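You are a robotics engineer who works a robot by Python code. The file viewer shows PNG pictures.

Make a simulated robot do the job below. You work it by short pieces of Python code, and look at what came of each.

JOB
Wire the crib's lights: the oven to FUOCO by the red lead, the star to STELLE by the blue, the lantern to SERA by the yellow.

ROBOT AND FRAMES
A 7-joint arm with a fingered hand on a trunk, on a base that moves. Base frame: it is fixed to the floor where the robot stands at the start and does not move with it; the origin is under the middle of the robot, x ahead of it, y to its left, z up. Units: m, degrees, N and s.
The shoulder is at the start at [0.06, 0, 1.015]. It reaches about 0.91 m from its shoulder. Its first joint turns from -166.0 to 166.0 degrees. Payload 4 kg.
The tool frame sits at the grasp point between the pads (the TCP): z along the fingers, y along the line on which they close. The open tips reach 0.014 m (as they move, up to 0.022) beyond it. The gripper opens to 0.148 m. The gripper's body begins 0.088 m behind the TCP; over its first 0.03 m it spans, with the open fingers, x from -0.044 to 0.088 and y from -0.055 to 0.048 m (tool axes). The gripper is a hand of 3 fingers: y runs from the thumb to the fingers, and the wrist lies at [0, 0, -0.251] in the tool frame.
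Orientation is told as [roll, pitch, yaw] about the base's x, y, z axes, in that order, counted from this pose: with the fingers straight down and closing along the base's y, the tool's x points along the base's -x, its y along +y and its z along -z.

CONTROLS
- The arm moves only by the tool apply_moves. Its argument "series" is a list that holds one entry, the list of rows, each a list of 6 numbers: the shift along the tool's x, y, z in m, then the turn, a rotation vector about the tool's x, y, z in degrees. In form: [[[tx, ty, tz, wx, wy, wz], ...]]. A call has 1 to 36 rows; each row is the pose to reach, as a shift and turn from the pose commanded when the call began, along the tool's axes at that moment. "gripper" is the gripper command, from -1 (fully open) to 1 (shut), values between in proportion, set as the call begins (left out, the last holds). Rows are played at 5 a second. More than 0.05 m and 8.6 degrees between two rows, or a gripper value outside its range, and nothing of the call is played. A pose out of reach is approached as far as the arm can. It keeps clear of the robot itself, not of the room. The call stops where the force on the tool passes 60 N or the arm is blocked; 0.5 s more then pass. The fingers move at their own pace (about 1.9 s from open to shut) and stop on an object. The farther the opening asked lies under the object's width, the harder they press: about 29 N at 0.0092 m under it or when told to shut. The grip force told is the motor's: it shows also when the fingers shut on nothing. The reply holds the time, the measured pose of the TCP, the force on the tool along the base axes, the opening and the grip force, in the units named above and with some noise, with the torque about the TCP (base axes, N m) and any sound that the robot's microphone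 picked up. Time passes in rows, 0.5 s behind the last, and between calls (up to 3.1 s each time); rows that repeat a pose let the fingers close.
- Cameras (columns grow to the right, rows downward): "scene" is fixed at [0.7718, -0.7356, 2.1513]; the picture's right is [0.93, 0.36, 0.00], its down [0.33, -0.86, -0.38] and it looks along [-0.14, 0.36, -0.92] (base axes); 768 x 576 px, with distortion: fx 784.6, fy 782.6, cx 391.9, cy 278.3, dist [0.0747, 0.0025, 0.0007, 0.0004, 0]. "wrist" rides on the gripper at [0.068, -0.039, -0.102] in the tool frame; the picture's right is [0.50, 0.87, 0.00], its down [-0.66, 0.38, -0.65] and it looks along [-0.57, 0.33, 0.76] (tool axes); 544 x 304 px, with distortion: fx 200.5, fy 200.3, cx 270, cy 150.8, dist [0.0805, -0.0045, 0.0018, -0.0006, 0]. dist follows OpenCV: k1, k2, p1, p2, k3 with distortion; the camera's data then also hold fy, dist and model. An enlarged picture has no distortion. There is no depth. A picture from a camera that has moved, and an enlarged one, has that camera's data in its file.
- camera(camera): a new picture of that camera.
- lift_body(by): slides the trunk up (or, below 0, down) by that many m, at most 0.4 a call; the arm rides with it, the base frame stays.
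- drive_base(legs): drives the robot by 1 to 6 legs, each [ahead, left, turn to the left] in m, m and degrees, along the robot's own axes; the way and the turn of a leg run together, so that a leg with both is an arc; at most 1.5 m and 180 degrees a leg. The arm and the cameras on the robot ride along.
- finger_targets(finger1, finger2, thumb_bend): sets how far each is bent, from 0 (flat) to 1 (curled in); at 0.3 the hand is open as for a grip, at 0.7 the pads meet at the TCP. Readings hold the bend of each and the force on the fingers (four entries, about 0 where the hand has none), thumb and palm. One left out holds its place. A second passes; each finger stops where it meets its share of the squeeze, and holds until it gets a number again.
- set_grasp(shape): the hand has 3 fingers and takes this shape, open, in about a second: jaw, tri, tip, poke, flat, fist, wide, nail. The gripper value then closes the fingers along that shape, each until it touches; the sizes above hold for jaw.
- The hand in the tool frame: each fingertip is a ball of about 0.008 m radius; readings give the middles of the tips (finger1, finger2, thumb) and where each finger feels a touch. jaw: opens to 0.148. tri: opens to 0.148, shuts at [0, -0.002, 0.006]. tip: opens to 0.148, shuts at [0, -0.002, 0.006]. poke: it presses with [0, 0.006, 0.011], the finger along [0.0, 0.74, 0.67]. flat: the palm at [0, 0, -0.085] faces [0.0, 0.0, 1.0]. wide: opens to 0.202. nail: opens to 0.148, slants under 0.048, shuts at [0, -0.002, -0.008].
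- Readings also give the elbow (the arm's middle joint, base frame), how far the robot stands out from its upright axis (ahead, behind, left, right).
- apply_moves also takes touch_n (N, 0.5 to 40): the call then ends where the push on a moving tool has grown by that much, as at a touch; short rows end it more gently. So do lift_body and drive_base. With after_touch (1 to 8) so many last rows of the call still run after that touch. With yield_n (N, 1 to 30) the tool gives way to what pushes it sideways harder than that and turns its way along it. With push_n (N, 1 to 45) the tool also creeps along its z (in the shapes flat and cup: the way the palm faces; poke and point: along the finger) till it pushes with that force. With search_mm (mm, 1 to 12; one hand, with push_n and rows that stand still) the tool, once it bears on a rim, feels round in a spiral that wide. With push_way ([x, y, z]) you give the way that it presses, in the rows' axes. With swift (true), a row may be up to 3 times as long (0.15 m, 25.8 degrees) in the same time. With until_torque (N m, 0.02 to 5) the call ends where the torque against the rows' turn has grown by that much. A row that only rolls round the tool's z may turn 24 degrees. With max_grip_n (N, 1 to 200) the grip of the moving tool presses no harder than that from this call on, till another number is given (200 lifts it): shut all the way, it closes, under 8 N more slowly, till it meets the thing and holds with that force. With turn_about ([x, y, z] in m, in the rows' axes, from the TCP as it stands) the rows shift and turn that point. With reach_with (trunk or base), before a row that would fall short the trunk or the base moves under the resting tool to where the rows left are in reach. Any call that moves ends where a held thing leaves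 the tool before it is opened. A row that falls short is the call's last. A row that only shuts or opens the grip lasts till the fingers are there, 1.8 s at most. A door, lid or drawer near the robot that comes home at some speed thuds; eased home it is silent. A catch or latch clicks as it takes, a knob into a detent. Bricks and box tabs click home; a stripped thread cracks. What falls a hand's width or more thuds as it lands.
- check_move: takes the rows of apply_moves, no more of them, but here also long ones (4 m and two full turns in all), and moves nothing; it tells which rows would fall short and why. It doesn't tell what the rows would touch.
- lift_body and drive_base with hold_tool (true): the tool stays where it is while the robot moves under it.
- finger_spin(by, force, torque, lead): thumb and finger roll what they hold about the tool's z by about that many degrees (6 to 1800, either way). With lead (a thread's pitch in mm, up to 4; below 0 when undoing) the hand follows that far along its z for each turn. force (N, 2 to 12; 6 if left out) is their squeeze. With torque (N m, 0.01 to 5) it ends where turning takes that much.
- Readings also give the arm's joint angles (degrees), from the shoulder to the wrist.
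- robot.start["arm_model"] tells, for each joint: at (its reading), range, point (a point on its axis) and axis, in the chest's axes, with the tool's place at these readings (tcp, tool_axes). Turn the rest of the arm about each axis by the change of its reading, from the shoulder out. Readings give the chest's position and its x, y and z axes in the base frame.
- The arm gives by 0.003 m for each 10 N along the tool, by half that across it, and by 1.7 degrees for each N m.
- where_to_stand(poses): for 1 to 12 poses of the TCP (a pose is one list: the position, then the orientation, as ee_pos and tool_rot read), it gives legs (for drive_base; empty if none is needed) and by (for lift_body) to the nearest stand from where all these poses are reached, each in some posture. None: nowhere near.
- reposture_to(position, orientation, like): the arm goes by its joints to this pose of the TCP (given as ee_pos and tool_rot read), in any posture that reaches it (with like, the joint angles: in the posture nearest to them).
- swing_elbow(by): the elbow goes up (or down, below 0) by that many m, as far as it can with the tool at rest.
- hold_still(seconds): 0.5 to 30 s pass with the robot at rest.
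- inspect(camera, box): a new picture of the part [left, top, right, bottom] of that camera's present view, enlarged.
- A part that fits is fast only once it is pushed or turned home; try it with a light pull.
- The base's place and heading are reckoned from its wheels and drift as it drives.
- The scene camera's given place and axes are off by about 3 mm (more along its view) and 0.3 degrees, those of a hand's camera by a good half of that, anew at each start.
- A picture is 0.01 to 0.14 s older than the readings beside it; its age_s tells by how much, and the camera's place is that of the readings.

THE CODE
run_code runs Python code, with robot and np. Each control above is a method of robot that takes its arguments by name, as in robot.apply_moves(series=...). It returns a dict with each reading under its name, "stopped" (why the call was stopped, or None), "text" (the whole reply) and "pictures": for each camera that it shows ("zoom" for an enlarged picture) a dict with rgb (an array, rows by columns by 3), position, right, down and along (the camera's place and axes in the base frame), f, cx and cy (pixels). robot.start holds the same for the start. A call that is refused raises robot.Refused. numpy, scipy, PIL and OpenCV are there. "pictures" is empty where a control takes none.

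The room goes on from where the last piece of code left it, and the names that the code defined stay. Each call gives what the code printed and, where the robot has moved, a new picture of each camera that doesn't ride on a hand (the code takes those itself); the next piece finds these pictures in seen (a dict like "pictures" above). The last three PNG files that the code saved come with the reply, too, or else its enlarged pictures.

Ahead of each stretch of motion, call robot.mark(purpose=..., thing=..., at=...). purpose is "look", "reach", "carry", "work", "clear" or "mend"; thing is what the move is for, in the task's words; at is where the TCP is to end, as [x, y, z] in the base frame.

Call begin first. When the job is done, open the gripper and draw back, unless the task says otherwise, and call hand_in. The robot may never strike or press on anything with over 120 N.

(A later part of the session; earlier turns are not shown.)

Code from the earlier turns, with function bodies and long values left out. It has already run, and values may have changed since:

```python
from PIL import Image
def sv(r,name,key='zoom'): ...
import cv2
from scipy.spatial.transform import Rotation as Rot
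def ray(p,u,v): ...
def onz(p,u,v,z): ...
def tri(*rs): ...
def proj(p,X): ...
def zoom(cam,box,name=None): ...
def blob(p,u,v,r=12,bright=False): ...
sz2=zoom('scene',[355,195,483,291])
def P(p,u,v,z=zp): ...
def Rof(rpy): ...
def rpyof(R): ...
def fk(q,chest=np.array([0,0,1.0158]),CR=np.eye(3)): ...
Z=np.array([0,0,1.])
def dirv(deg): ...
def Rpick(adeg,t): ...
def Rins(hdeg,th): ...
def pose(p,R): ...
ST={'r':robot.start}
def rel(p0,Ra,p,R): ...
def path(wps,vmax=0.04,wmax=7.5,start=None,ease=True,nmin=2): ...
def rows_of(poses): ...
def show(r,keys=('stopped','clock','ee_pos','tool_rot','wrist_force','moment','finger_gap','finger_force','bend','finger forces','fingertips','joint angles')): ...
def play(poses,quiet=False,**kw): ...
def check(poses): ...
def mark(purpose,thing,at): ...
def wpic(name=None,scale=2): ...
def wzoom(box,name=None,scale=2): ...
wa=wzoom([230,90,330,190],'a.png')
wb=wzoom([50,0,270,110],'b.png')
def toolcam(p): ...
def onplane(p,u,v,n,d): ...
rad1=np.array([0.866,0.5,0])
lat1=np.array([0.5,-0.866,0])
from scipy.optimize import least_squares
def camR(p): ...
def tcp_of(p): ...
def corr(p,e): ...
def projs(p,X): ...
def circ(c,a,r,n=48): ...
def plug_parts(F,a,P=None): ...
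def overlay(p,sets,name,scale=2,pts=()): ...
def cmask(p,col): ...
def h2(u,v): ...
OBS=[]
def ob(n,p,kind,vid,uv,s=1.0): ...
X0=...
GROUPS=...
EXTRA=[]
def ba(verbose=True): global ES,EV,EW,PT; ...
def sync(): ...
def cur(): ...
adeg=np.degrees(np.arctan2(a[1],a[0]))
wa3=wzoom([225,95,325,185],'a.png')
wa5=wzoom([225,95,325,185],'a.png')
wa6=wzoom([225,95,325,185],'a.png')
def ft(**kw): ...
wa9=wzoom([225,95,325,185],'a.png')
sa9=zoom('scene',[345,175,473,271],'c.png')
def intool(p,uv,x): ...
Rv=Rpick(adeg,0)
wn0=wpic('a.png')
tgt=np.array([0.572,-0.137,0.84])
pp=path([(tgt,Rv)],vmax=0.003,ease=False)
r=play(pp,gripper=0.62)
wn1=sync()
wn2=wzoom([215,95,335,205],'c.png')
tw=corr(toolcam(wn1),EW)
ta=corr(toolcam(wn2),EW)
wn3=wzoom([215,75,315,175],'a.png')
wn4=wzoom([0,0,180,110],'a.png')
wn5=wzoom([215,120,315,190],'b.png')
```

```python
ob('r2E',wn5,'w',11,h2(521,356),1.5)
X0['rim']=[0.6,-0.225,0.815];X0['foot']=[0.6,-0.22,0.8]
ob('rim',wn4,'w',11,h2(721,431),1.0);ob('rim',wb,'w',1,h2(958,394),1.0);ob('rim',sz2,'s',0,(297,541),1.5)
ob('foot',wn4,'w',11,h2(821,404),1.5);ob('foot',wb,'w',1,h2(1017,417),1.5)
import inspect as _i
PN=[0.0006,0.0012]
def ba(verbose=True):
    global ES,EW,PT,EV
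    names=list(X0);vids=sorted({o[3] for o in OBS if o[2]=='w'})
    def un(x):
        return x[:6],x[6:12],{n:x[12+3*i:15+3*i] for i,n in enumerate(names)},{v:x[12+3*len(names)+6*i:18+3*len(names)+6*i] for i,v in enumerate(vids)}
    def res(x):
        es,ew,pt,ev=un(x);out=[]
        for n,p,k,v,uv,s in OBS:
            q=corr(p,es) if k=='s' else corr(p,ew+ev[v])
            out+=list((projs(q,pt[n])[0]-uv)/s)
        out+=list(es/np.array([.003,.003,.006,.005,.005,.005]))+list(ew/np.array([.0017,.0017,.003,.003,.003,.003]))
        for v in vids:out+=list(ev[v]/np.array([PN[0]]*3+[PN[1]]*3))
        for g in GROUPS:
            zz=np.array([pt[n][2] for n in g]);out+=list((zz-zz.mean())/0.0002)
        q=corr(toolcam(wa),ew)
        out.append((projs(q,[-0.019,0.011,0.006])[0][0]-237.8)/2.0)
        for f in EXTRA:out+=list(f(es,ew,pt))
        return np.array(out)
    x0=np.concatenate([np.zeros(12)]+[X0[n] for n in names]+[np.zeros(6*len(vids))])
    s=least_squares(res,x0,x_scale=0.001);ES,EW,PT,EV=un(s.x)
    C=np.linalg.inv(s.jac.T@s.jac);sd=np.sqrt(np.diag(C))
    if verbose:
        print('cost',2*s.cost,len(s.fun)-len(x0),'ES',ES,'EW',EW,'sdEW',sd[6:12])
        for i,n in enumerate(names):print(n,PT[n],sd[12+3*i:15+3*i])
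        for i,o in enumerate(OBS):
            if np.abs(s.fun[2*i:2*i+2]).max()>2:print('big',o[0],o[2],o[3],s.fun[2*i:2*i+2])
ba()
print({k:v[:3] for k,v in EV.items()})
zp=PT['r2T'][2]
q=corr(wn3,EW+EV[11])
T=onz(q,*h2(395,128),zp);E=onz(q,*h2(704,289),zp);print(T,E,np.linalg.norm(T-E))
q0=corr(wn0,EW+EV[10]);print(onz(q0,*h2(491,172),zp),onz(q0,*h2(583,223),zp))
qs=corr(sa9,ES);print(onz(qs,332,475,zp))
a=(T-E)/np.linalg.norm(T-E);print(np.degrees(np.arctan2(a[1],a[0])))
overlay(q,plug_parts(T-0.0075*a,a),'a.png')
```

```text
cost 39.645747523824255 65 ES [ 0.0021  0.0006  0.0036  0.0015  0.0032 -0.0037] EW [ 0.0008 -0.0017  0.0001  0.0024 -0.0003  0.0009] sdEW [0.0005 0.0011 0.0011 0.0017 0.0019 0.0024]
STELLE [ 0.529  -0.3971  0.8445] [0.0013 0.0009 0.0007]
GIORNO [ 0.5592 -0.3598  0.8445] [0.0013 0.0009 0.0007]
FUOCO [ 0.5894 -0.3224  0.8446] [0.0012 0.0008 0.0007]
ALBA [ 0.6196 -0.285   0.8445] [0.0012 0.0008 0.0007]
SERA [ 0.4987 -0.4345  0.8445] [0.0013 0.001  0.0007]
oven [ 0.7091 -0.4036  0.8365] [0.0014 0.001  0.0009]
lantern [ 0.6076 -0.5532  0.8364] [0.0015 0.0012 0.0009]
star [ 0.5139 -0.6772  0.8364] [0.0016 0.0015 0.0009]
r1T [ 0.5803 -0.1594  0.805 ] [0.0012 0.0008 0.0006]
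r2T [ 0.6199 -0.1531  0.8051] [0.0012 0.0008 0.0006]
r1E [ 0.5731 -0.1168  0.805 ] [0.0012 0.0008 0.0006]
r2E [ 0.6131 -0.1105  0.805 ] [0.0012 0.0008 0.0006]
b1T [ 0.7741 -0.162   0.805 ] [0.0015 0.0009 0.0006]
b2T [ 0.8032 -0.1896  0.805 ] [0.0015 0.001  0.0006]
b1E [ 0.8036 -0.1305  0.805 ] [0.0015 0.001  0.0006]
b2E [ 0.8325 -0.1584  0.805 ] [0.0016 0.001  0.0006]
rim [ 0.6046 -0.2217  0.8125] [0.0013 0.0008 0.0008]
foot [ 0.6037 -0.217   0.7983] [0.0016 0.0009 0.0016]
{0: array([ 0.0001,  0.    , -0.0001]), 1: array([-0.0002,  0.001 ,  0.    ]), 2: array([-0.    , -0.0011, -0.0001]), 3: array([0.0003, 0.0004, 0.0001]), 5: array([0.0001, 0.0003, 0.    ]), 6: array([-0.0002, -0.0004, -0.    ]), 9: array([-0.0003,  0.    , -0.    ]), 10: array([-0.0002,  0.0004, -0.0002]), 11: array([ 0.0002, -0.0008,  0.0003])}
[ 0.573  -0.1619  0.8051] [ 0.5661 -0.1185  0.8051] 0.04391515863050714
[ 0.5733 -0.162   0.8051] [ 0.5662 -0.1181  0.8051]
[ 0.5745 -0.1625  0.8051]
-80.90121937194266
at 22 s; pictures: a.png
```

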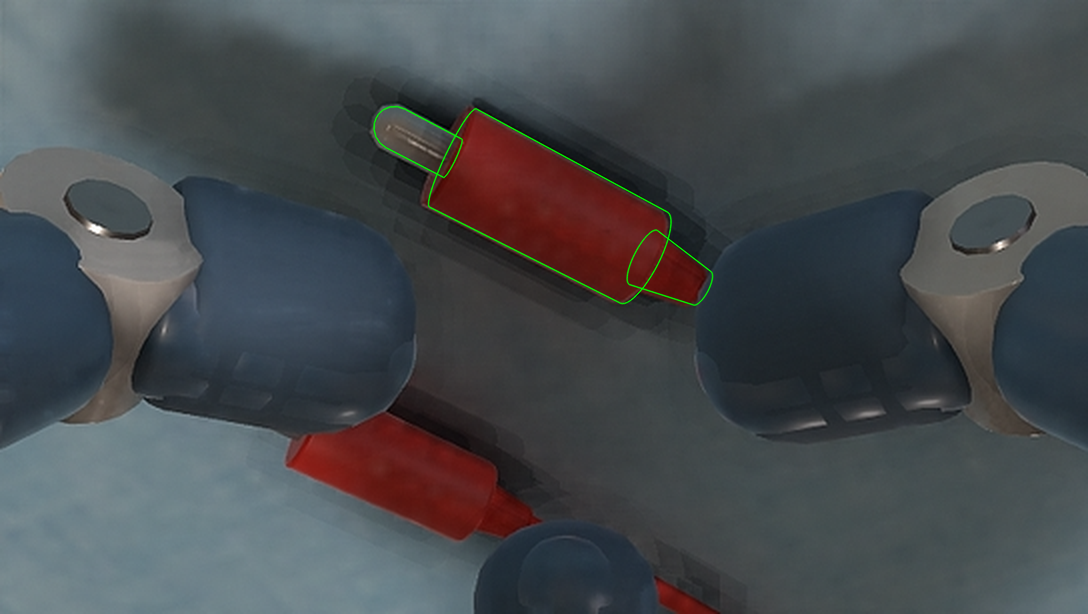

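```python
ZT=0.7987
T=np.array([0.5733,-0.162,ZT+0.0064]);adeg=-80.9;a=dirv(adeg)
r=robot.set_grasp(shape='jaw');ST['r']=r;show(r)
sync();pc,Rc=cur()
Rg=Rpick(adeg,7)
TH=np.array([0,-0.026,0.006])
thumb=np.array([T[0],T[1],ZT+0.0225])+0.003*a
tgt=thumb-Rg@TH
pp=path([(np.array([tgt[0],tgt[1],0.836]),Rg)],vmax=0.0016,wmax=1.5,ease=False)+[(tgt+np.array([0,0,dz]),Rg) for dz in (0.008,0.003,0,0)]
print(len(pp),tgt)
mark('mend','red lead, first plug',tgt)
r=play(pp,gripper=0.497,max_grip_n=10)
wt=sync();print(cur()[0],rpyof(cur()[1]))
wt1=wzoom([215,90,335,200],'a.png')
pc,Rc=cur()
overlay(corr(wt1,EW),plug_parts(T-0.0075*a,a),'b.png',pts=[pc+Rc@np.array(t) for t in r['fingertips']])
st1=zoom('scene',[345,185,473,281],'c.png')
```

```text
{'stopped': None, 'clock': 23.1, 'ee_pos': [0.5724, -0.1364, 0.841], 'tool_rot': [0.1, -0.1, 9.6], 'wrist_force': [0.9, -0.7, 0.0], 'moment': [-0.01, -0.02, -0.01], 'finger_gap': 0.1385, 'finger_force': 0.0, 'bend': [0.32, 0.32, 0.33], 'finger forces': [0.1, 0.0, 0.1, 0.0, 0.1, 0.1], 'fingertips': [[0.0664, 0.0386, 0.0068], [-0.0667, 0.0394, 0.007], [0.0005, -0.0778, 0.0066]], 'joint angles': [47.3, 51.9, 52.6, 85.3, -43.7, 64.7, -85.8]}
9 [ 0.5696 -0.1388  0.824 ]
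{'stopped': None, 'clock': 25.6, 'ee_pos': [0.5707, -0.1388, 0.8231], 'tool_rot': [-6.8, -0.2, 9.4], 'wrist_force': [1.0, 0.2, -0.1], 'moment': [0.0, -0.02, 0.01], 'finger_gap': 0.0396, 'finger_force': 0.1, 'bend': [0.62, 0.63, 0.58], 'finger forces': [0.1, 0.0, 0.1, 0.1, 0.0, 0.1], 'fingertips': [[0.0199, 0.012, 0.0048], [-0.0195, 0.0114, 0.0046], [-0.0001, -0.0279, 0.0048]], 'joint angles': [44.0, 50.5, 49.3, 89.5, -50.1, 61.0, -78.5]}
["joints allow a turn about the tool's z of: [320.0, -100.0]"]
[ 0.5704 -0.1382  0.8237] [-6.7141 -0.1493  9.2377]
at 26 s; pictures: scene, a.png, b.png, c.png
```

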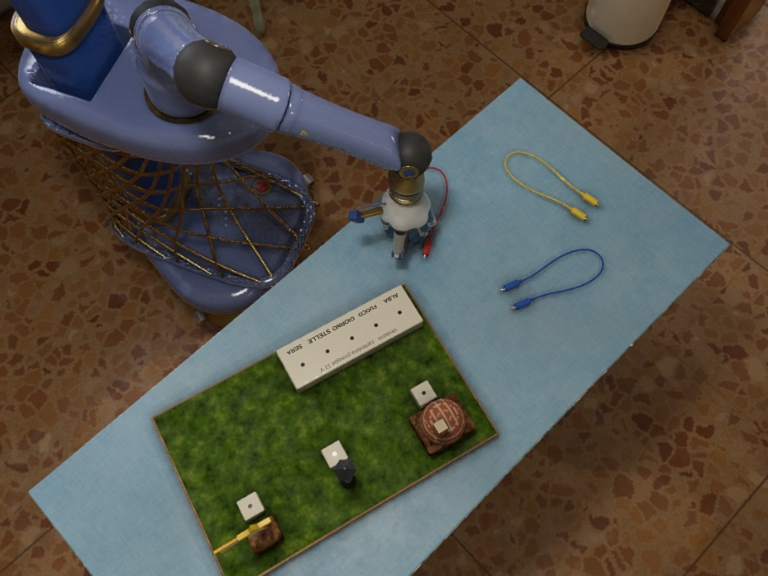

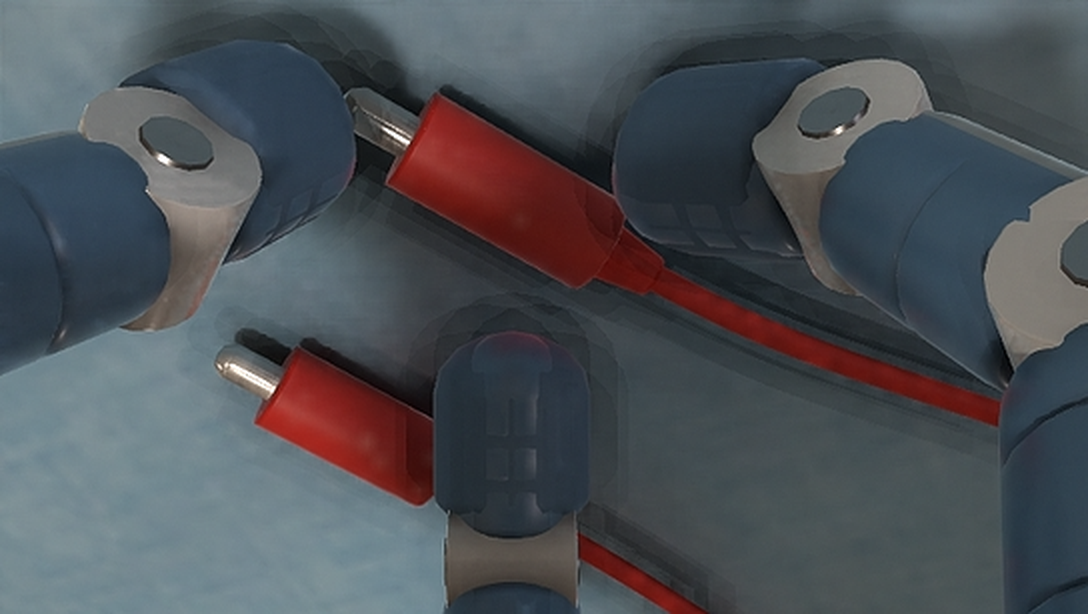

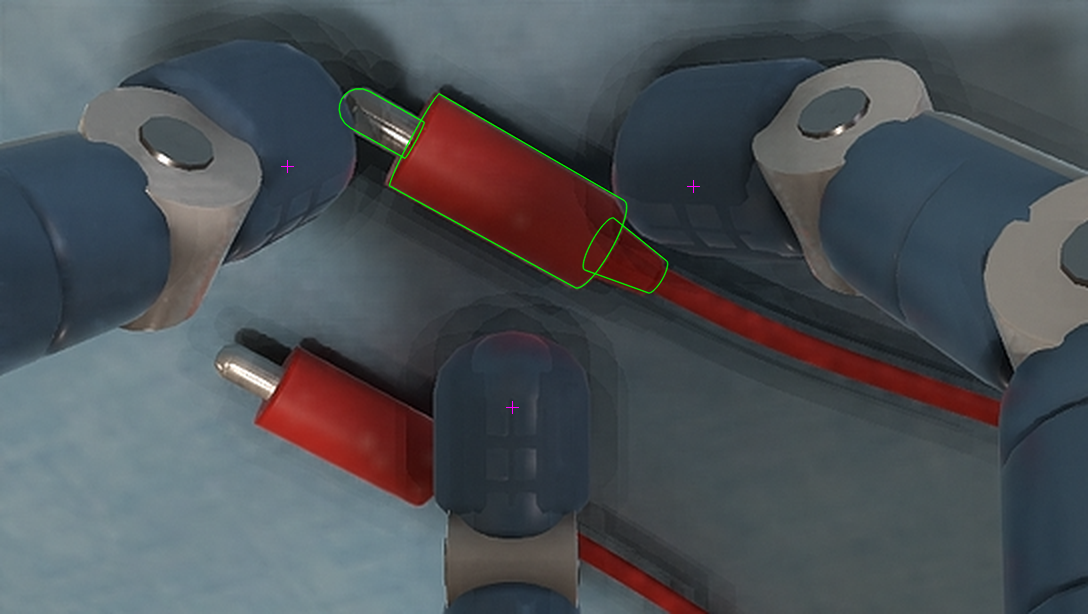

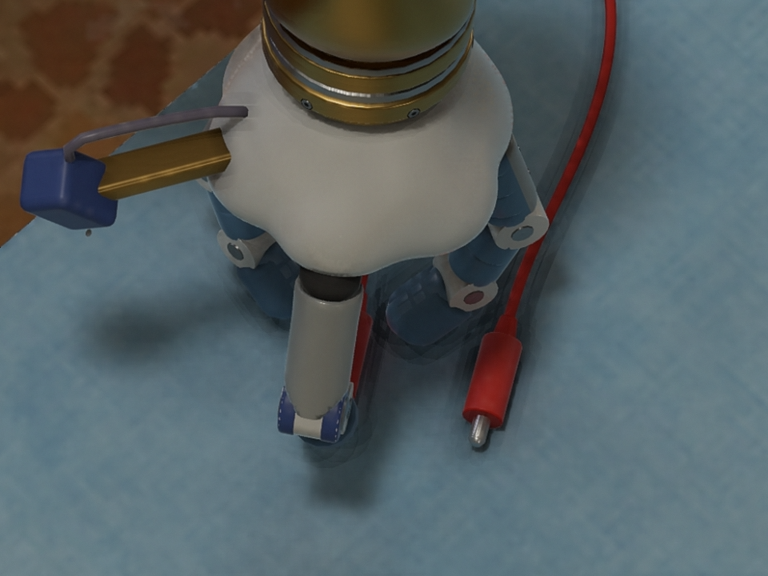

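```python
pc,Rc=cur();r=ST['r']
tips=[pc+Rc@np.array(t) for t in r['fingertips']];print(tips)
lat=np.cross(Z,a)
print('thumb ax,lat',(tips[2]-T)@a,(tips[2]-T)@lat,'fingers',((tips[0]+tips[1])/2-T)@a,((tips[0]+tips[1])/2-T)@lat)
d=T+0.0032*a-tips[2];d[2]=0
dz=(tips[0][2]+tips[1][2])/2-(ZT+0.0088);print(d,dz)
pp=[(pc+d*min(1,k*3)-Z*dz*k,Rc) for k in (0.2,0.4,0.6,0.8,1.0)]
mark('work','red lead, first plug: tip it up',pp[-1][0])
r=play(pp)
wt=sync();print(cur()[0],rpyof(cur()[1]))
wt2=wzoom([215,90,335,200],'a.png')
st2=zoom('scene',[345,185,473,281],'c.png')
```

```text
[array([ 0.5489, -0.1301,  0.8175]), array([ 0.5879, -0.1244,  0.8178]), array([ 0.575 , -0.166 ,  0.8222])]
thumb ax,lat 0.004264177045734948 0.0010299452326386403 fingers -0.035075126227383006 0.0006471815469104989
[-0.0012  0.0009  0.    ] 0.010156428370329706
{'stopped': None, 'clock': 27.1, 'ee_pos': [0.5688, -0.1391, 0.816], 'tool_rot': [-6.7, -0.4, 9.3], 'wrist_force': [1.8, 0.8, 7.9], 'moment': [0.09, -0.08, 0.0], 'finger_gap': 0.0368, 'finger_force': 0.1, 'bend': [0.61, 0.6, 0.6], 'finger forces': [2.4, 5.1, 0.0, 0.0, 0.7, 0.0], 'fingertips': [[0.0219, 0.0124, 0.0048], [-0.0229, 0.0125, 0.0059], [-0.0004, -0.0271, 0.0066]], 'joint angles': [43.9, 50.8, 48.7, 90.4, -50.6, 59.8, -78.0]}
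['touch: [[0.0191, 0.0163, 0.015], [-0.0196, 0.0163, 0.0151], [-0.0016, -0.024, 0.0122]]', "joints allow a turn about the tool's z of: [320.0, -100.0]"]
[ 0.5681 -0.137   0.8159] [-6.7156 -0.3495  9.2758]
at 27 s; pictures: scene, a.png, c.png
```

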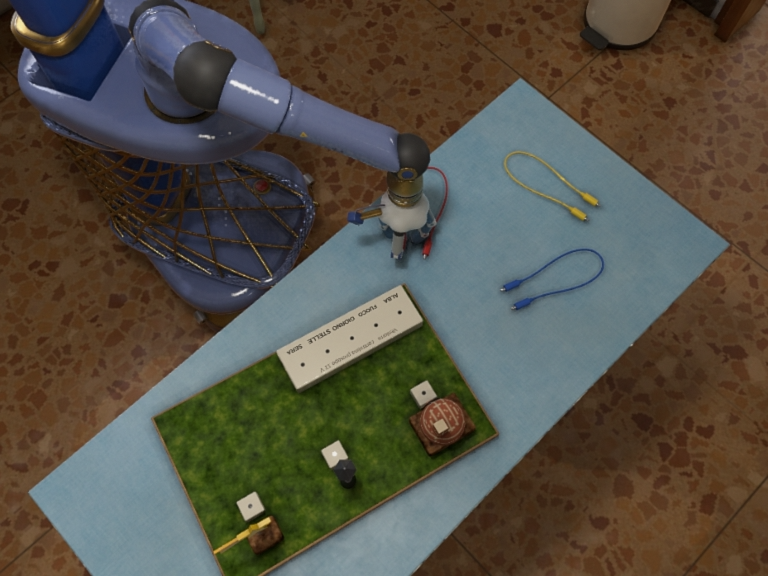

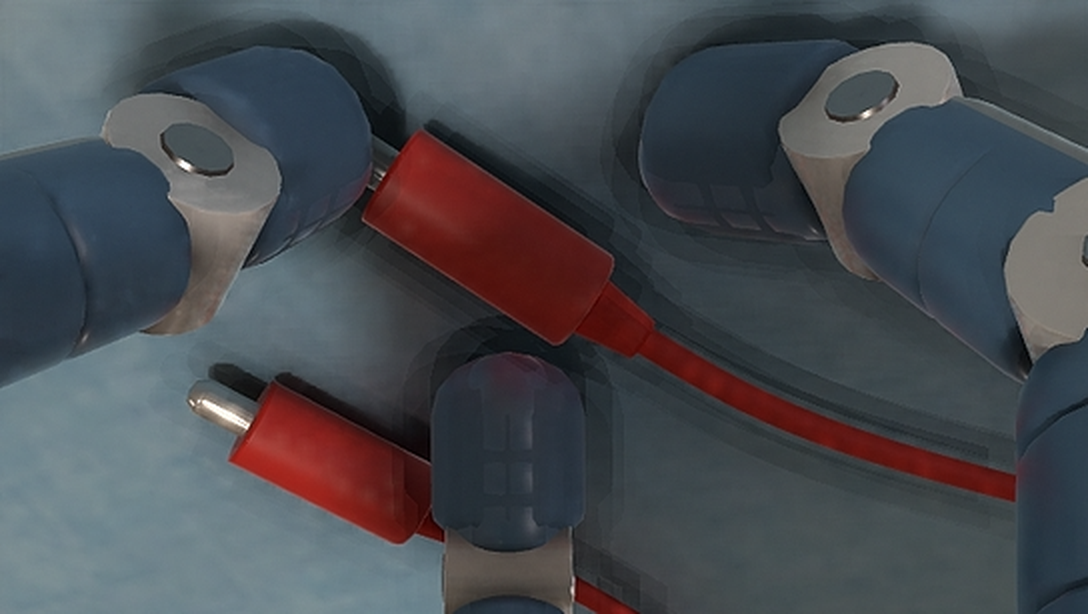

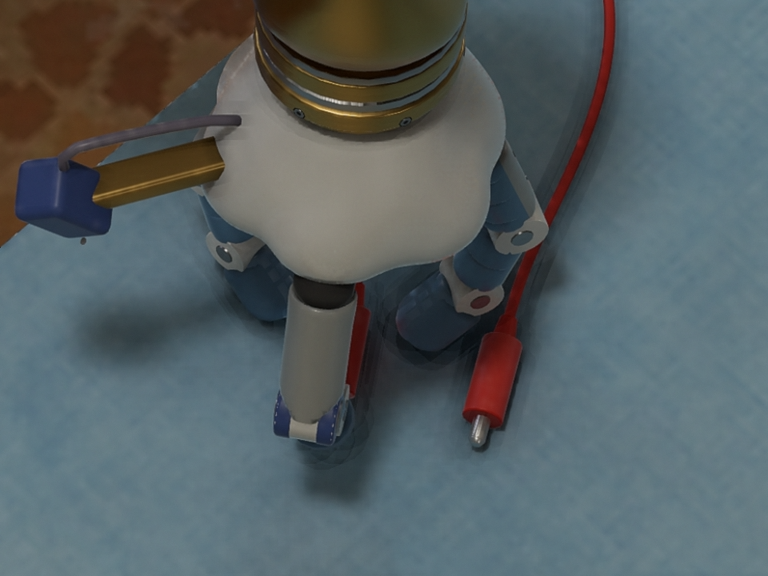

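```python
PL=dict(R=0.0065,L=0.027,rp=0.0025,Lp=0.010,rr0=0.0038,rr1=0.0024,Lr=0.0088)
def hull_sd(uvh,pts):
    h=cv2.convexHull(uvh.astype(np.float32))[:,0].astype(float)
    e=np.roll(h,-1,0)-h;L=np.linalg.norm(e,axis=1);k=L>1e-6;h=h[k];e=e[k];L=L[k]
    n=np.column_stack([e[:,1],-e[:,0]])/L[:,None]
    if ((h.mean(0)-h)*n).sum(1).mean()>0:n=-n
    return (pts@n.T-(h*n).sum(1)).max(1)
def contour_pts(p,col,excl=()):
    m=cmask(p,col).astype(np.uint8);m=cv2.morphologyEx(m,cv2.MORPH_CLOSE,np.ones((3,3),np.uint8));m=cv2.morphologyEx(m,cv2.MORPH_OPEN,np.ones((3,3),np.uint8))
    big=cv2.resize(cv2.GaussianBlur(m.astype(np.float32),(0,0),0.8),None,fx=4,fy=4,interpolation=cv2.INTER_LINEAR)>0.5
    cs,_=cv2.findContours(big.astype(np.uint8),cv2.RETR_EXTERNAL,cv2.CHAIN_APPROX_NONE)
    P=np.vstack([c[::6,0] for c in cs]).astype(float);P=(P+0.5)/4-0.5
    h,w=m.shape;P=P[(P[:,0]>2)&(P[:,1]>2)&(P[:,0]<w-3)&(P[:,1]<h-3)]
    for (x0,y0,x1,y1) in excl:P=P[~((P[:,0]>x0)&(P[:,0]<x1)&(P[:,1]>y0)&(P[:,1]<y1))]
    return P
def fit_plug(views,F0,a0,prior=None,gates=(25,10,4,2.5),keys=()):
    # views: list of (corrected picture, contour points); keys: list of (picture,'T'|'E',uv,sigma)
    a0=a0/np.linalg.norm(a0);b=np.cross(a0,[0.31,0.52,0.8]);b/=np.linalg.norm(b);c=np.cross(a0,b)
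    def un(x):
        a=a0+x[3]*b+x[4]*c;return F0+x[:3]*0.01,a/np.linalg.norm(a)
    def sd(x,q,P):
        body,pin,rl=plug_parts(*un(x));return np.minimum(hull_sd(projs(q,body),P),hull_sd(projs(q,rl),P))
    x=np.zeros(5)
    for g in gates:
        sel=[(q,P[np.abs(sd(x,q,P))<g]) for q,P in views]
        def res(x):
            F,a=un(x);out=[sd(x,q,P)*0.5 for q,P in sel]
            for q,k,uv,s in keys:
                X=F+a*(PL['Lp']-PL['rp']) if k=='T' else F-a*(PL['L']+PL['Lr'])
                out.append((projs(q,X)[0]-np.array(uv))/s)
            if prior:out.append(np.atleast_1d(prior(F,a)))
            return np.concatenate(out)
        s=least_squares(res,x,loss='soft_l1',f_scale=0.6,diff_step=None,x_scale=0.1,method='trf',jac='3-point');x=s.x
    F,a=un(x)
    return F,a,[(len(P),round(float(np.sqrt(np.mean(sd(x,q,P)**2))),2)) for q,P in sel]
def ontable(zt):
    def f(F,a):
        lo=min(F[2]-PL['R']*np.sqrt(1-a[2]**2),(F-a*PL['L'])[2]-PL['R']*np.sqrt(1-a[2]**2),(F+a*0.0075)[2]-0.0025)
        return [(lo-zt)/0.00005]
    return f
def angs(a):return round(float(np.degrees(np.arctan2(a[1],a[0]))),1),round(float(np.degrees(np.arcsin(-a[2]))),1)
q=corr(wt2,EW);P=contour_pts(wt2,'red')
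for pit in (0,15):
    a0=a*np.cos(np.radians(pit))-Z*np.sin(np.radians(pit))
    F0=onz(q,*h2(392,175),ZT+0.0064)
    F,af,e=fit_plug([(q,P)],F0,a0,prior=ontable(ZT));print(F,angs(af),e)
overlay(q,plug_parts(F,af),'a.png')
q1=corr(wt1,EW);print(fit_plug([(q1,contour_pts(wt1,'red'))],T-0.0075*a,a,prior=ontable(ZT)))
pc,Rc=cur();tips=[pc+Rc@np.array(t) for t in ST['r']['fingertips']];print(tips)
```

```text
[ 0.5713 -0.1539  0.8051] (-79.0, 11.6) [(218, 1.16)]
[ 0.5713 -0.1539  0.8051] (-79.0, 11.6) [(218, 1.16)]
(array([ 0.5722, -0.1545,  0.8052]), array([ 0.1508, -0.9886,  0.    ]), [(202, 1.24)])
[array([ 0.5446, -0.1289,  0.8096]), array([ 0.5888, -0.1217,  0.8087]), array([ 0.573 , -0.1642,  0.8125])]
at 27 s; pictures: a.png
```

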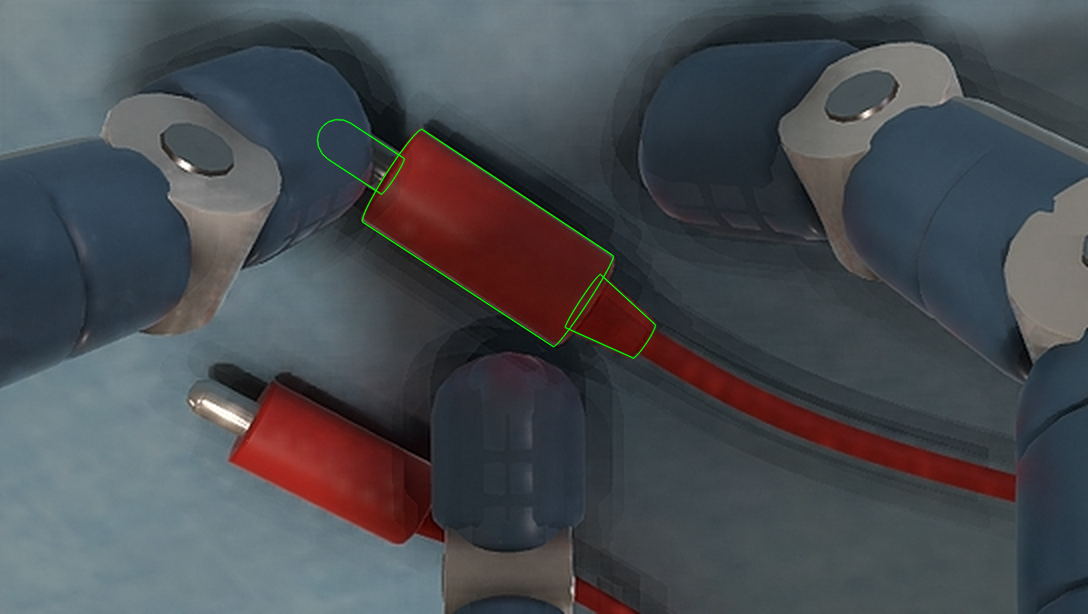

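```python
def about(pc,Rc,pt_tool,Rn,shift=np.zeros(3)):
    w=pc+Rc@pt_tool;return w+shift-Rn@pt_tool,Rn
def rotx(Rc,deg): return Rc@Rot.from_euler('x',deg,degrees=True).as_matrix()
pc,Rc=cur()
FL=np.array([0,0.0125,0.0055])
print(rpyof(rotx(Rc,-4.5)))
pp=[about(pc,Rc,FL,rotx(Rc,-4.7*k),Z*0.0006*k) for k in (0.35,0.7,1)]
r=play(pp)
wt=sync();print(cur()[0],rpyof(cur()[1]))
wt3=wzoom([215,90,335,200])
q=corr(wt3,EW);F,af,e=fit_plug([(q,contour_pts(wt3,'red'))],F,af,prior=ontable(ZT));print(F,angs(af),e)
overlay(q,plug_parts(F,af),'a.png')
pc,Rc=cur();tips=[pc+Rc@np.array(t) for t in ST['r']['fingertips']];print(tips)
```

```text
[-2.2156 -0.3495  9.2758]
{'stopped': None, 'clock': 28.5, 'ee_pos': [0.5691, -0.1386, 0.816], 'tool_rot': [-2.2, -0.3, 9.2], 'wrist_force': [0.9, -1.4, 6.5], 'moment': [0.07, 0.0, 0.0], 'finger_gap': 0.0344, 'finger_force': 0.1, 'bend': [0.6, 0.6, 0.61], 'finger forces': [3.5, 2.3, 0.0, 0.0, 0.1, 0.0], 'fingertips': [[0.0217, 0.0125, 0.0058], [-0.0217, 0.0129, 0.0062], [-0.0003, -0.026, 0.006]], 'joint angles': [46.3, 52.7, 50.7, 88.2, -47.2, 61.0, -82.1]}
['touch: [[0.0183, 0.0162, 0.0151], [-0.0191, 0.0171, 0.0148], -]', "joints allow a turn about the tool's z of: [320.0, -100.0]"]
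[ 0.5691 -0.1369  0.8145] [-2.2605 -0.2101  9.1474]
[ 0.5742 -0.1473  0.8052] (-75.5, 0.0) [(212, 1.49)]
[array([ 0.5458, -0.1283,  0.8081]), array([ 0.5886, -0.121 ,  0.8079]), array([ 0.5736, -0.1628,  0.8095])]
at 28 s; pictures: scene, a.png
```

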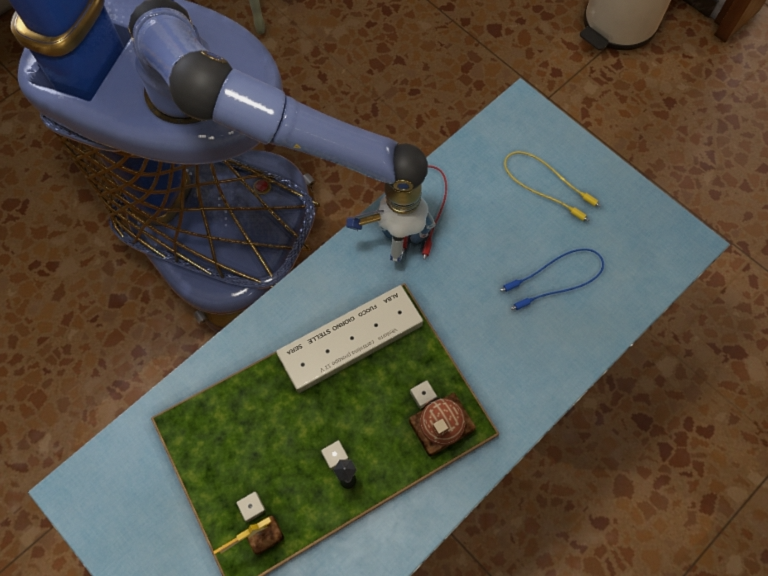

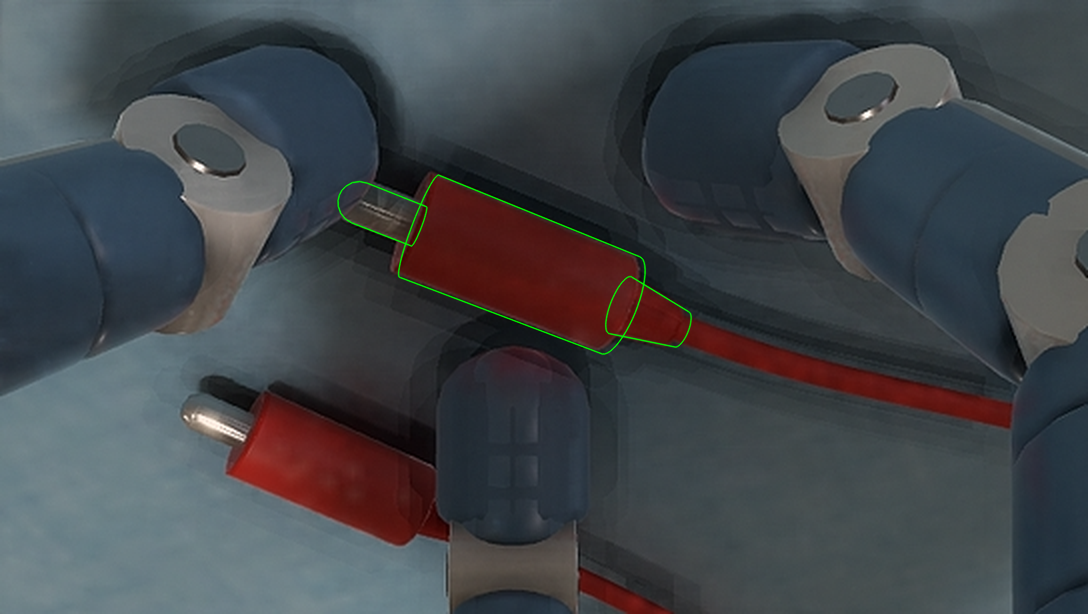

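```python
def fit_flat(p,col,F0,a0,zt,cam=None):
    q=corr(p,EW if cam is None else cam)
    return fit_plug([(q,contour_pts(p,col))],F0,a0,prior=lambda F,a:[(F[2]-zt-PL['R'])/0.00005,a[2]/0.001])
F,af,e=fit_flat(wt3,'red',F,af,ZT);print(F,angs(af),e)
a=af.copy();a[2]=0;a/=np.linalg.norm(a);adeg=angs(a)[0];T=F+0.0075*a
pc,Rc=cur()
Rg=Rpick(adeg,6.5);TH=np.array([0,-0.026,0.006])
tgt=np.array([T[0],T[1],ZT+0.0205])+0.003*a-Rg@TH
pp=path([(pc+Z*0.008,Rc),(tgt+Z*0.001,Rg)],vmax=0.004,wmax=3,ease=False)+[(tgt,Rg)]
mark('mend','red lead, first plug',tgt)
r=play(pp)
wt=sync();pc,Rc=cur();print(pc,rpyof(Rc),tgt)
wt4=wzoom([215,90,335,200])
F,af,e=fit_flat(wt4,'red',F,af,ZT);print(F,angs(af),e)
overlay(corr(wt4,EW),plug_parts(F,af),'a.png')
a=af.copy();a[2]=0;a/=np.linalg.norm(a);T=F+0.0075*a;lat=np.cross(Z,a)
tips=[pc+Rc@np.array(t) for t in r['fingertips']];print(tips)
print('thumb ax,lat',(tips[2]-T)@a,(tips[2]-T)@lat,'fingers',((tips[0]+tips[1])/2-T)@a,((tips[0]+tips[1])/2-T)@lat)
```

```text
[ 0.5741 -0.1473  0.8052] (-75.5, -0.0) [(212, 1.49)]
{'stopped': None, 'clock': 30.0, 'ee_pos': [0.571, -0.1326, 0.8197], 'tool_rot': [-6.4, 0.2, 14.3], 'wrist_force': [0.2, 0.5, 0.1], 'moment': [-0.03, 0.02, 0.01], 'finger_gap': 0.0372, 'finger_force': 0.1, 'bend': [0.6, 0.6, 0.6], 'finger forces': [0.1, 0.0, 0.0, 0.0, 0.0, 0.0], 'fingertips': [[0.0237, 0.0134, 0.0059], [-0.0237, 0.013, 0.0065], [0.0001, -0.027, 0.0068]], 'joint angles': [44.1, 51.0, 49.8, 90.1, -50.5, 60.6, -82.9]}
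["joints allow a turn about the tool's z of: [330.0, -100.0]"]
[ 0.57   -0.1329  0.8186] [-6.2981  0.2778 14.3363] [ 0.5701 -0.1318  0.8222]
[ 0.5741 -0.149   0.8052] (-75.7, -0.0) [(211, 1.32)]
[array([ 0.5439, -0.1265,  0.8114]), array([ 0.5899, -0.1152,  0.8106]), array([ 0.5767, -0.1596,  0.8148])]
thumb ax,lat 0.003457063471398619 -6.175497500277188e-05 fingers -0.036566196277991375 -2.412929146916e-05
at 30 s; pictures: scene, a.png
```

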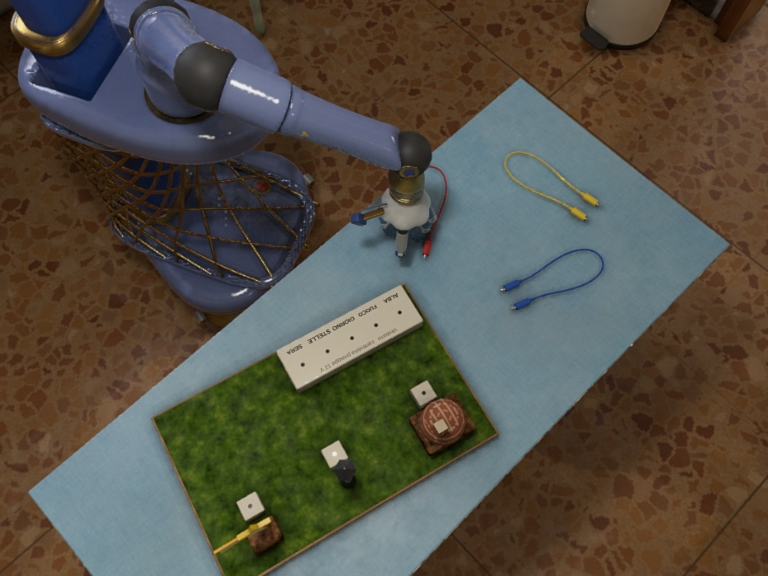

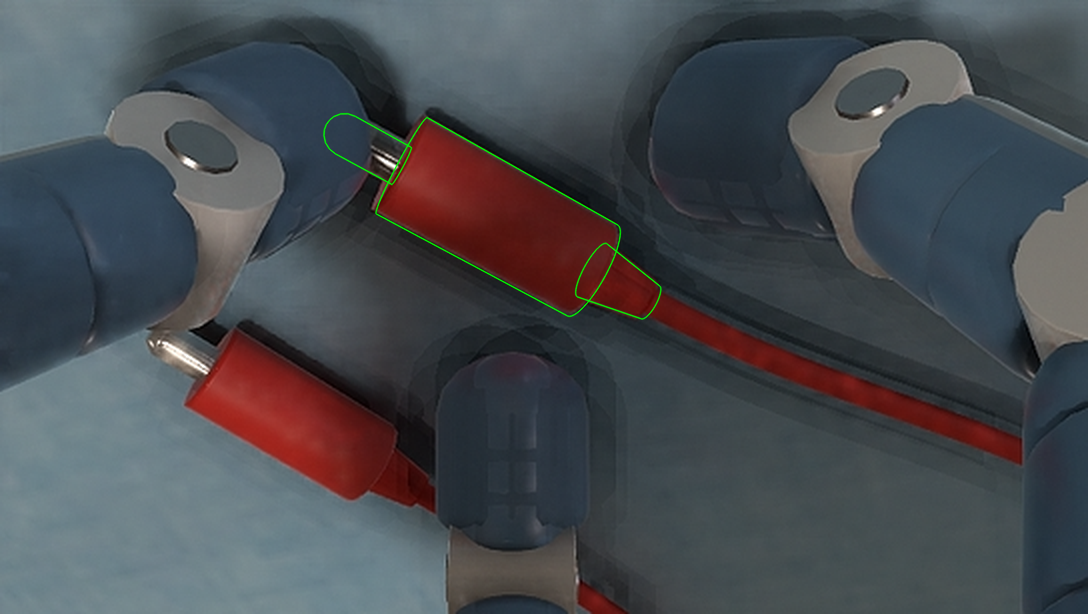

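```python
pc,Rc=cur()
pp=[(pc-Z*dz-a*0.0006,Rc) for dz in (0.001,0.002,0.003)]
mark('work','red lead, first plug: tip it up',pp[-1][0])
r=play(pp)
wt=sync();print(cur()[0],rpyof(cur()[1]))
wt5=wzoom([215,90,335,200])
q=corr(wt5,EW);F,af,e=fit_plug([(q,contour_pts(wt5,'red'))],F,af,prior=ontable(ZT));print(F,angs(af),e)
overlay(q,plug_parts(F,af),'a.png')
pc,Rc=cur();tips=[pc+Rc@np.array(t) for t in ST['r']['fingertips']];print(tips)
```

```text
{'stopped': None, 'clock': 31.1, 'ee_pos': [0.5709, -0.1313, 0.8176], 'tool_rot': [-6.4, 0.2, 14.2], 'wrist_force': [-0.4, 0.9, 0.2], 'moment': [-0.01, -0.02, 0.0], 'finger_gap': 0.0367, 'finger_force': 0.0, 'bend': [0.6, 0.6, 0.6], 'finger forces': [0.0, 0.5, 0.1, 0.0, 0.5, 0.1], 'fingertips': [[0.0237, 0.0134, 0.0059], [-0.0237, 0.013, 0.0065], [-0.0007, -0.0264, 0.0064]], 'joint angles': [44.0, 51.2, 49.5, 90.2, -50.7, 60.3, -82.7]}
['touch: [-, [-0.0195, 0.0161, 0.0151], [-0.0006, -0.0234, 0.0118]]', "joints allow a turn about the tool's z of: [330.0, -100.0]"]
[ 0.57   -0.1321  0.8161] [-6.2747  0.1422 14.3436]
[ 0.5742 -0.1471  0.8052] (-77.5, 1.8) [(215, 1.09)]
[array([ 0.5439, -0.1257,  0.8088]), array([ 0.5899, -0.1145,  0.8081]), array([ 0.5774, -0.1581,  0.8126])]
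at 31 s; pictures: scene, a.png
```

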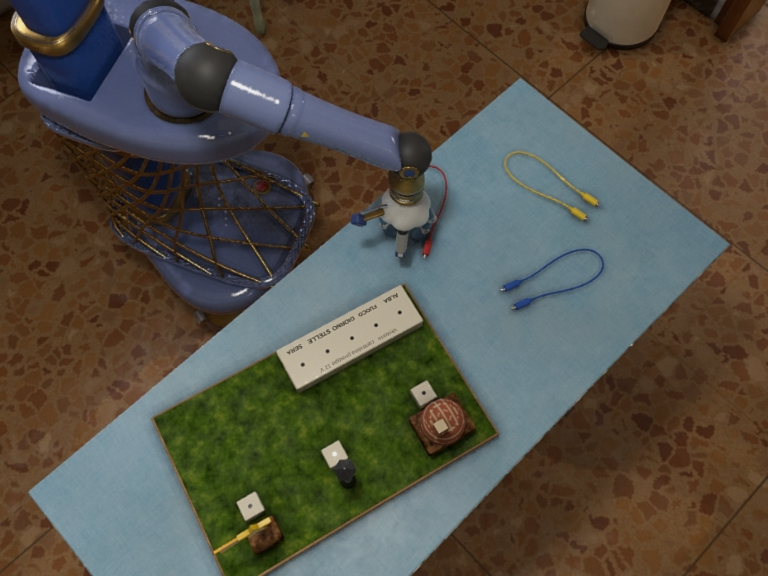

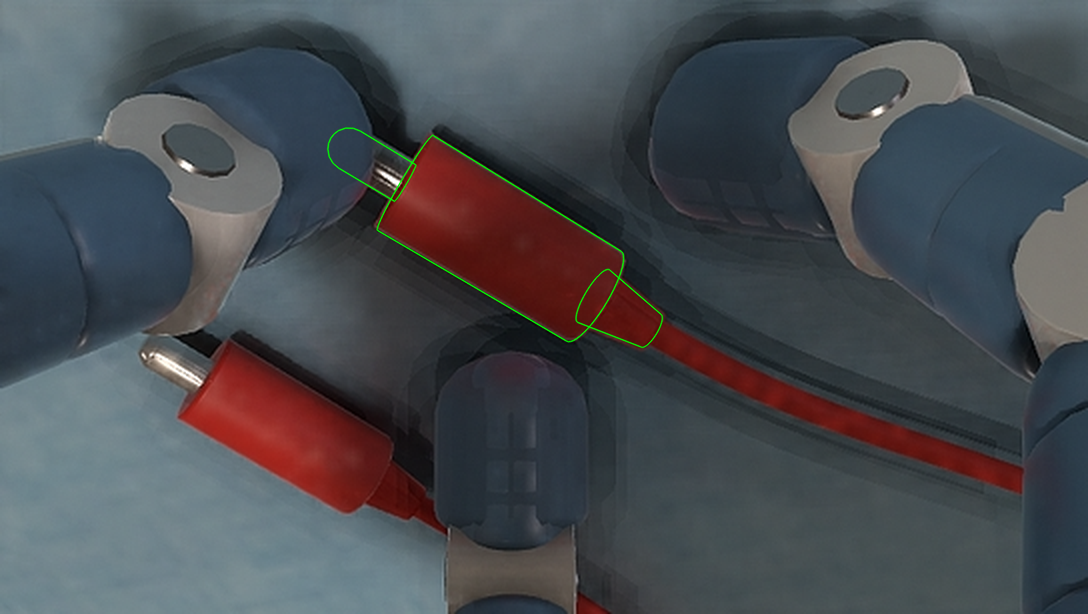

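```python
pc,Rc=cur()
pp=[about(pc,Rc,FL,rotx(Rc,-1.5*k),-Z*0.0007*k) for k in (0.5,1)]
r=play(pp)
wt=sync();print(cur()[0],rpyof(cur()[1]))
wt6=wzoom([215,90,335,200])
q=corr(wt6,EW);F,af,e=fit_plug([(q,contour_pts(wt6,'red'))],F,af-Z*0.1,prior=ontable(ZT));print(F,angs(af),e)
overlay(q,plug_parts(F,af),'a.png')
pc,Rc=cur();tips=[pc+Rc@np.array(t) for t in ST['r']['fingertips']];print(tips)
```

```text
{'stopped': None, 'clock': 32.1, 'ee_pos': [0.5708, -0.1317, 0.8174], 'tool_rot': [-5.0, 0.1, 14.5], 'wrist_force': [0.7, -0.6, -0.1], 'moment': [0.0, 0.03, 0.0], 'finger_gap': 0.0367, 'finger_force': 0.0, 'bend': [0.6, 0.6, 0.6], 'finger forces': [0.0, 0.3, 0.1, 0.0, 0.1, 0.1], 'fingertips': [[0.0237, 0.0134, 0.0059], [-0.0237, 0.013, 0.0065], [-0.0007, -0.0279, 0.0064]], 'joint angles': [44.6, 51.7, 50.1, 89.6, -49.7, 60.5, -83.9]}
["joints allow a turn about the tool's z of: [330.0, -100.0]"]
[ 0.5704 -0.1317  0.8155] [-4.9321  0.0777 14.3541]
[ 0.5752 -0.1432  0.8052] (-74.1, 0.0) [(211, 1.42)]
[array([ 0.5443, -0.1252,  0.8085]), array([ 0.5903, -0.1138,  0.8079]), array([ 0.5781, -0.159 ,  0.8115])]
at 32 s; pictures: scene, a.png
```

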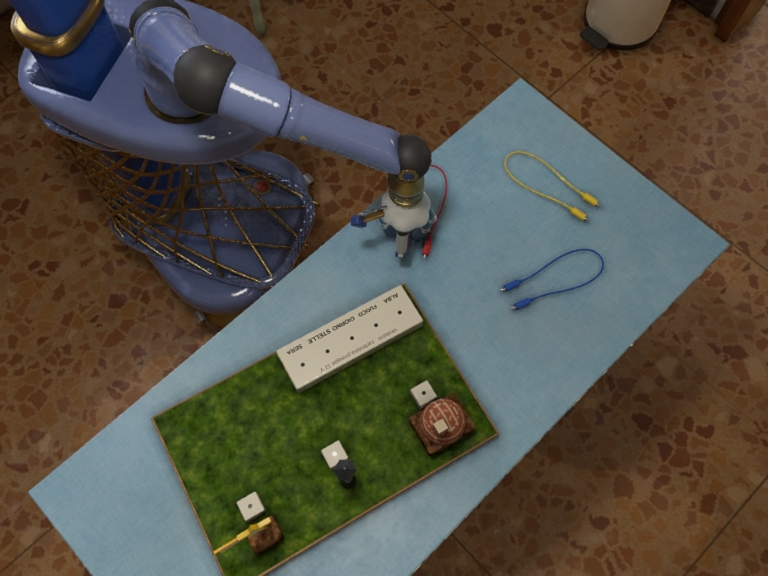

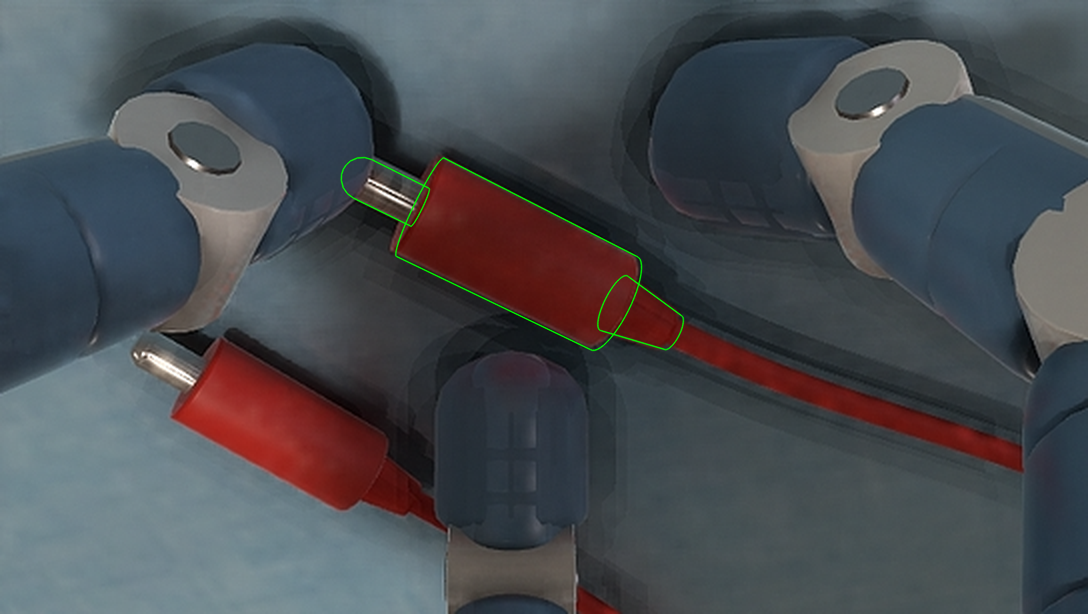

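```python
F,af,e=fit_flat(wt6,'red',F,af,ZT);print(F,angs(af),e)
a=af.copy();a[2]=0;a/=np.linalg.norm(a);adeg=angs(a)[0];lat=np.cross(Z,a)
Rg=Rpick(adeg,30)
NT=np.array([0,0.0105,-0.008])
def nail_tgt(F,a,Rg,h,s=0.0245):
    m=F-s*a;m[2]=h;return m-Rg@NT
hov=nail_tgt(F,a,Rg,ZT+0.021)
up=hov+Z*0.037
pc,Rc=cur()
mark('mend','red lead, first plug',hov)
r=play(path([(pc+Z*0.015,Rc),(up,Rg)],vmax=0.02),quiet=True)
r=robot.set_grasp(shape='nail');ST['r']=r
sync();pc,Rc=cur()
pp=[(up+(hov-up)*k,Rg) for k in (0,0.02,0.05,0.1,0.17,0.27,0.4,0.55,0.7,0.85,0.95,1,1)]
r=play(pp,gripper=0.64,max_grip_n=200)
wt=sync();pc,Rc=cur();print(pc,rpyof(Rc),hov)
wu1=wzoom([215,90,335,200])
F,af,e=fit_flat(wu1,'red',F,af,ZT);print(F,angs(af),e)
overlay(corr(wu1,EW),plug_parts(F,af),'a.png',pts=[pc+Rc@np.array(t) for t in r['fingertips']])
su1=zoom('scene',[345,175,473,271],'c.png')
```

```text
[ 0.5752 -0.1432  0.8052] (-74.2, -0.0) [(211, 1.42)]
{'stopped': None, 'clock': 37.8, 'ee_pos': [0.5738, -0.1335, 0.8198], 'tool_rot': [-29.9, 0.0, 15.9], 'wrist_force': [1.1, 0.5, 0.5], 'moment': [0.01, -0.03, 0.0], 'finger_gap': 0.0263, 'finger_force': 0.0, 'bend': [0.68, 0.68, 0.56], 'finger forces': [0.0, 0.0, 0.0, 0.0, 0.1, 0.1], 'fingertips': [[0.0187, 0.0116, -0.008], [-0.018, 0.0101, -0.0078], [0.0002, -0.0224, -0.0078]], 'joint angles': [29.5, 45.2, 38.3, 100.0, -71.4, 58.9, -58.5]}
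["joints allow a turn about the tool's z of: [320.0, -110.0]"]
[ 0.5733 -0.1347  0.8186] [-29.8888   0.0917  15.7792] [ 0.5721 -0.1322  0.818 ]
[ 0.5752 -0.1447  0.8052] (-74.4, 0.0) [(178, 1.23)]
at 38 s; pictures: scene, a.png, c.png
```

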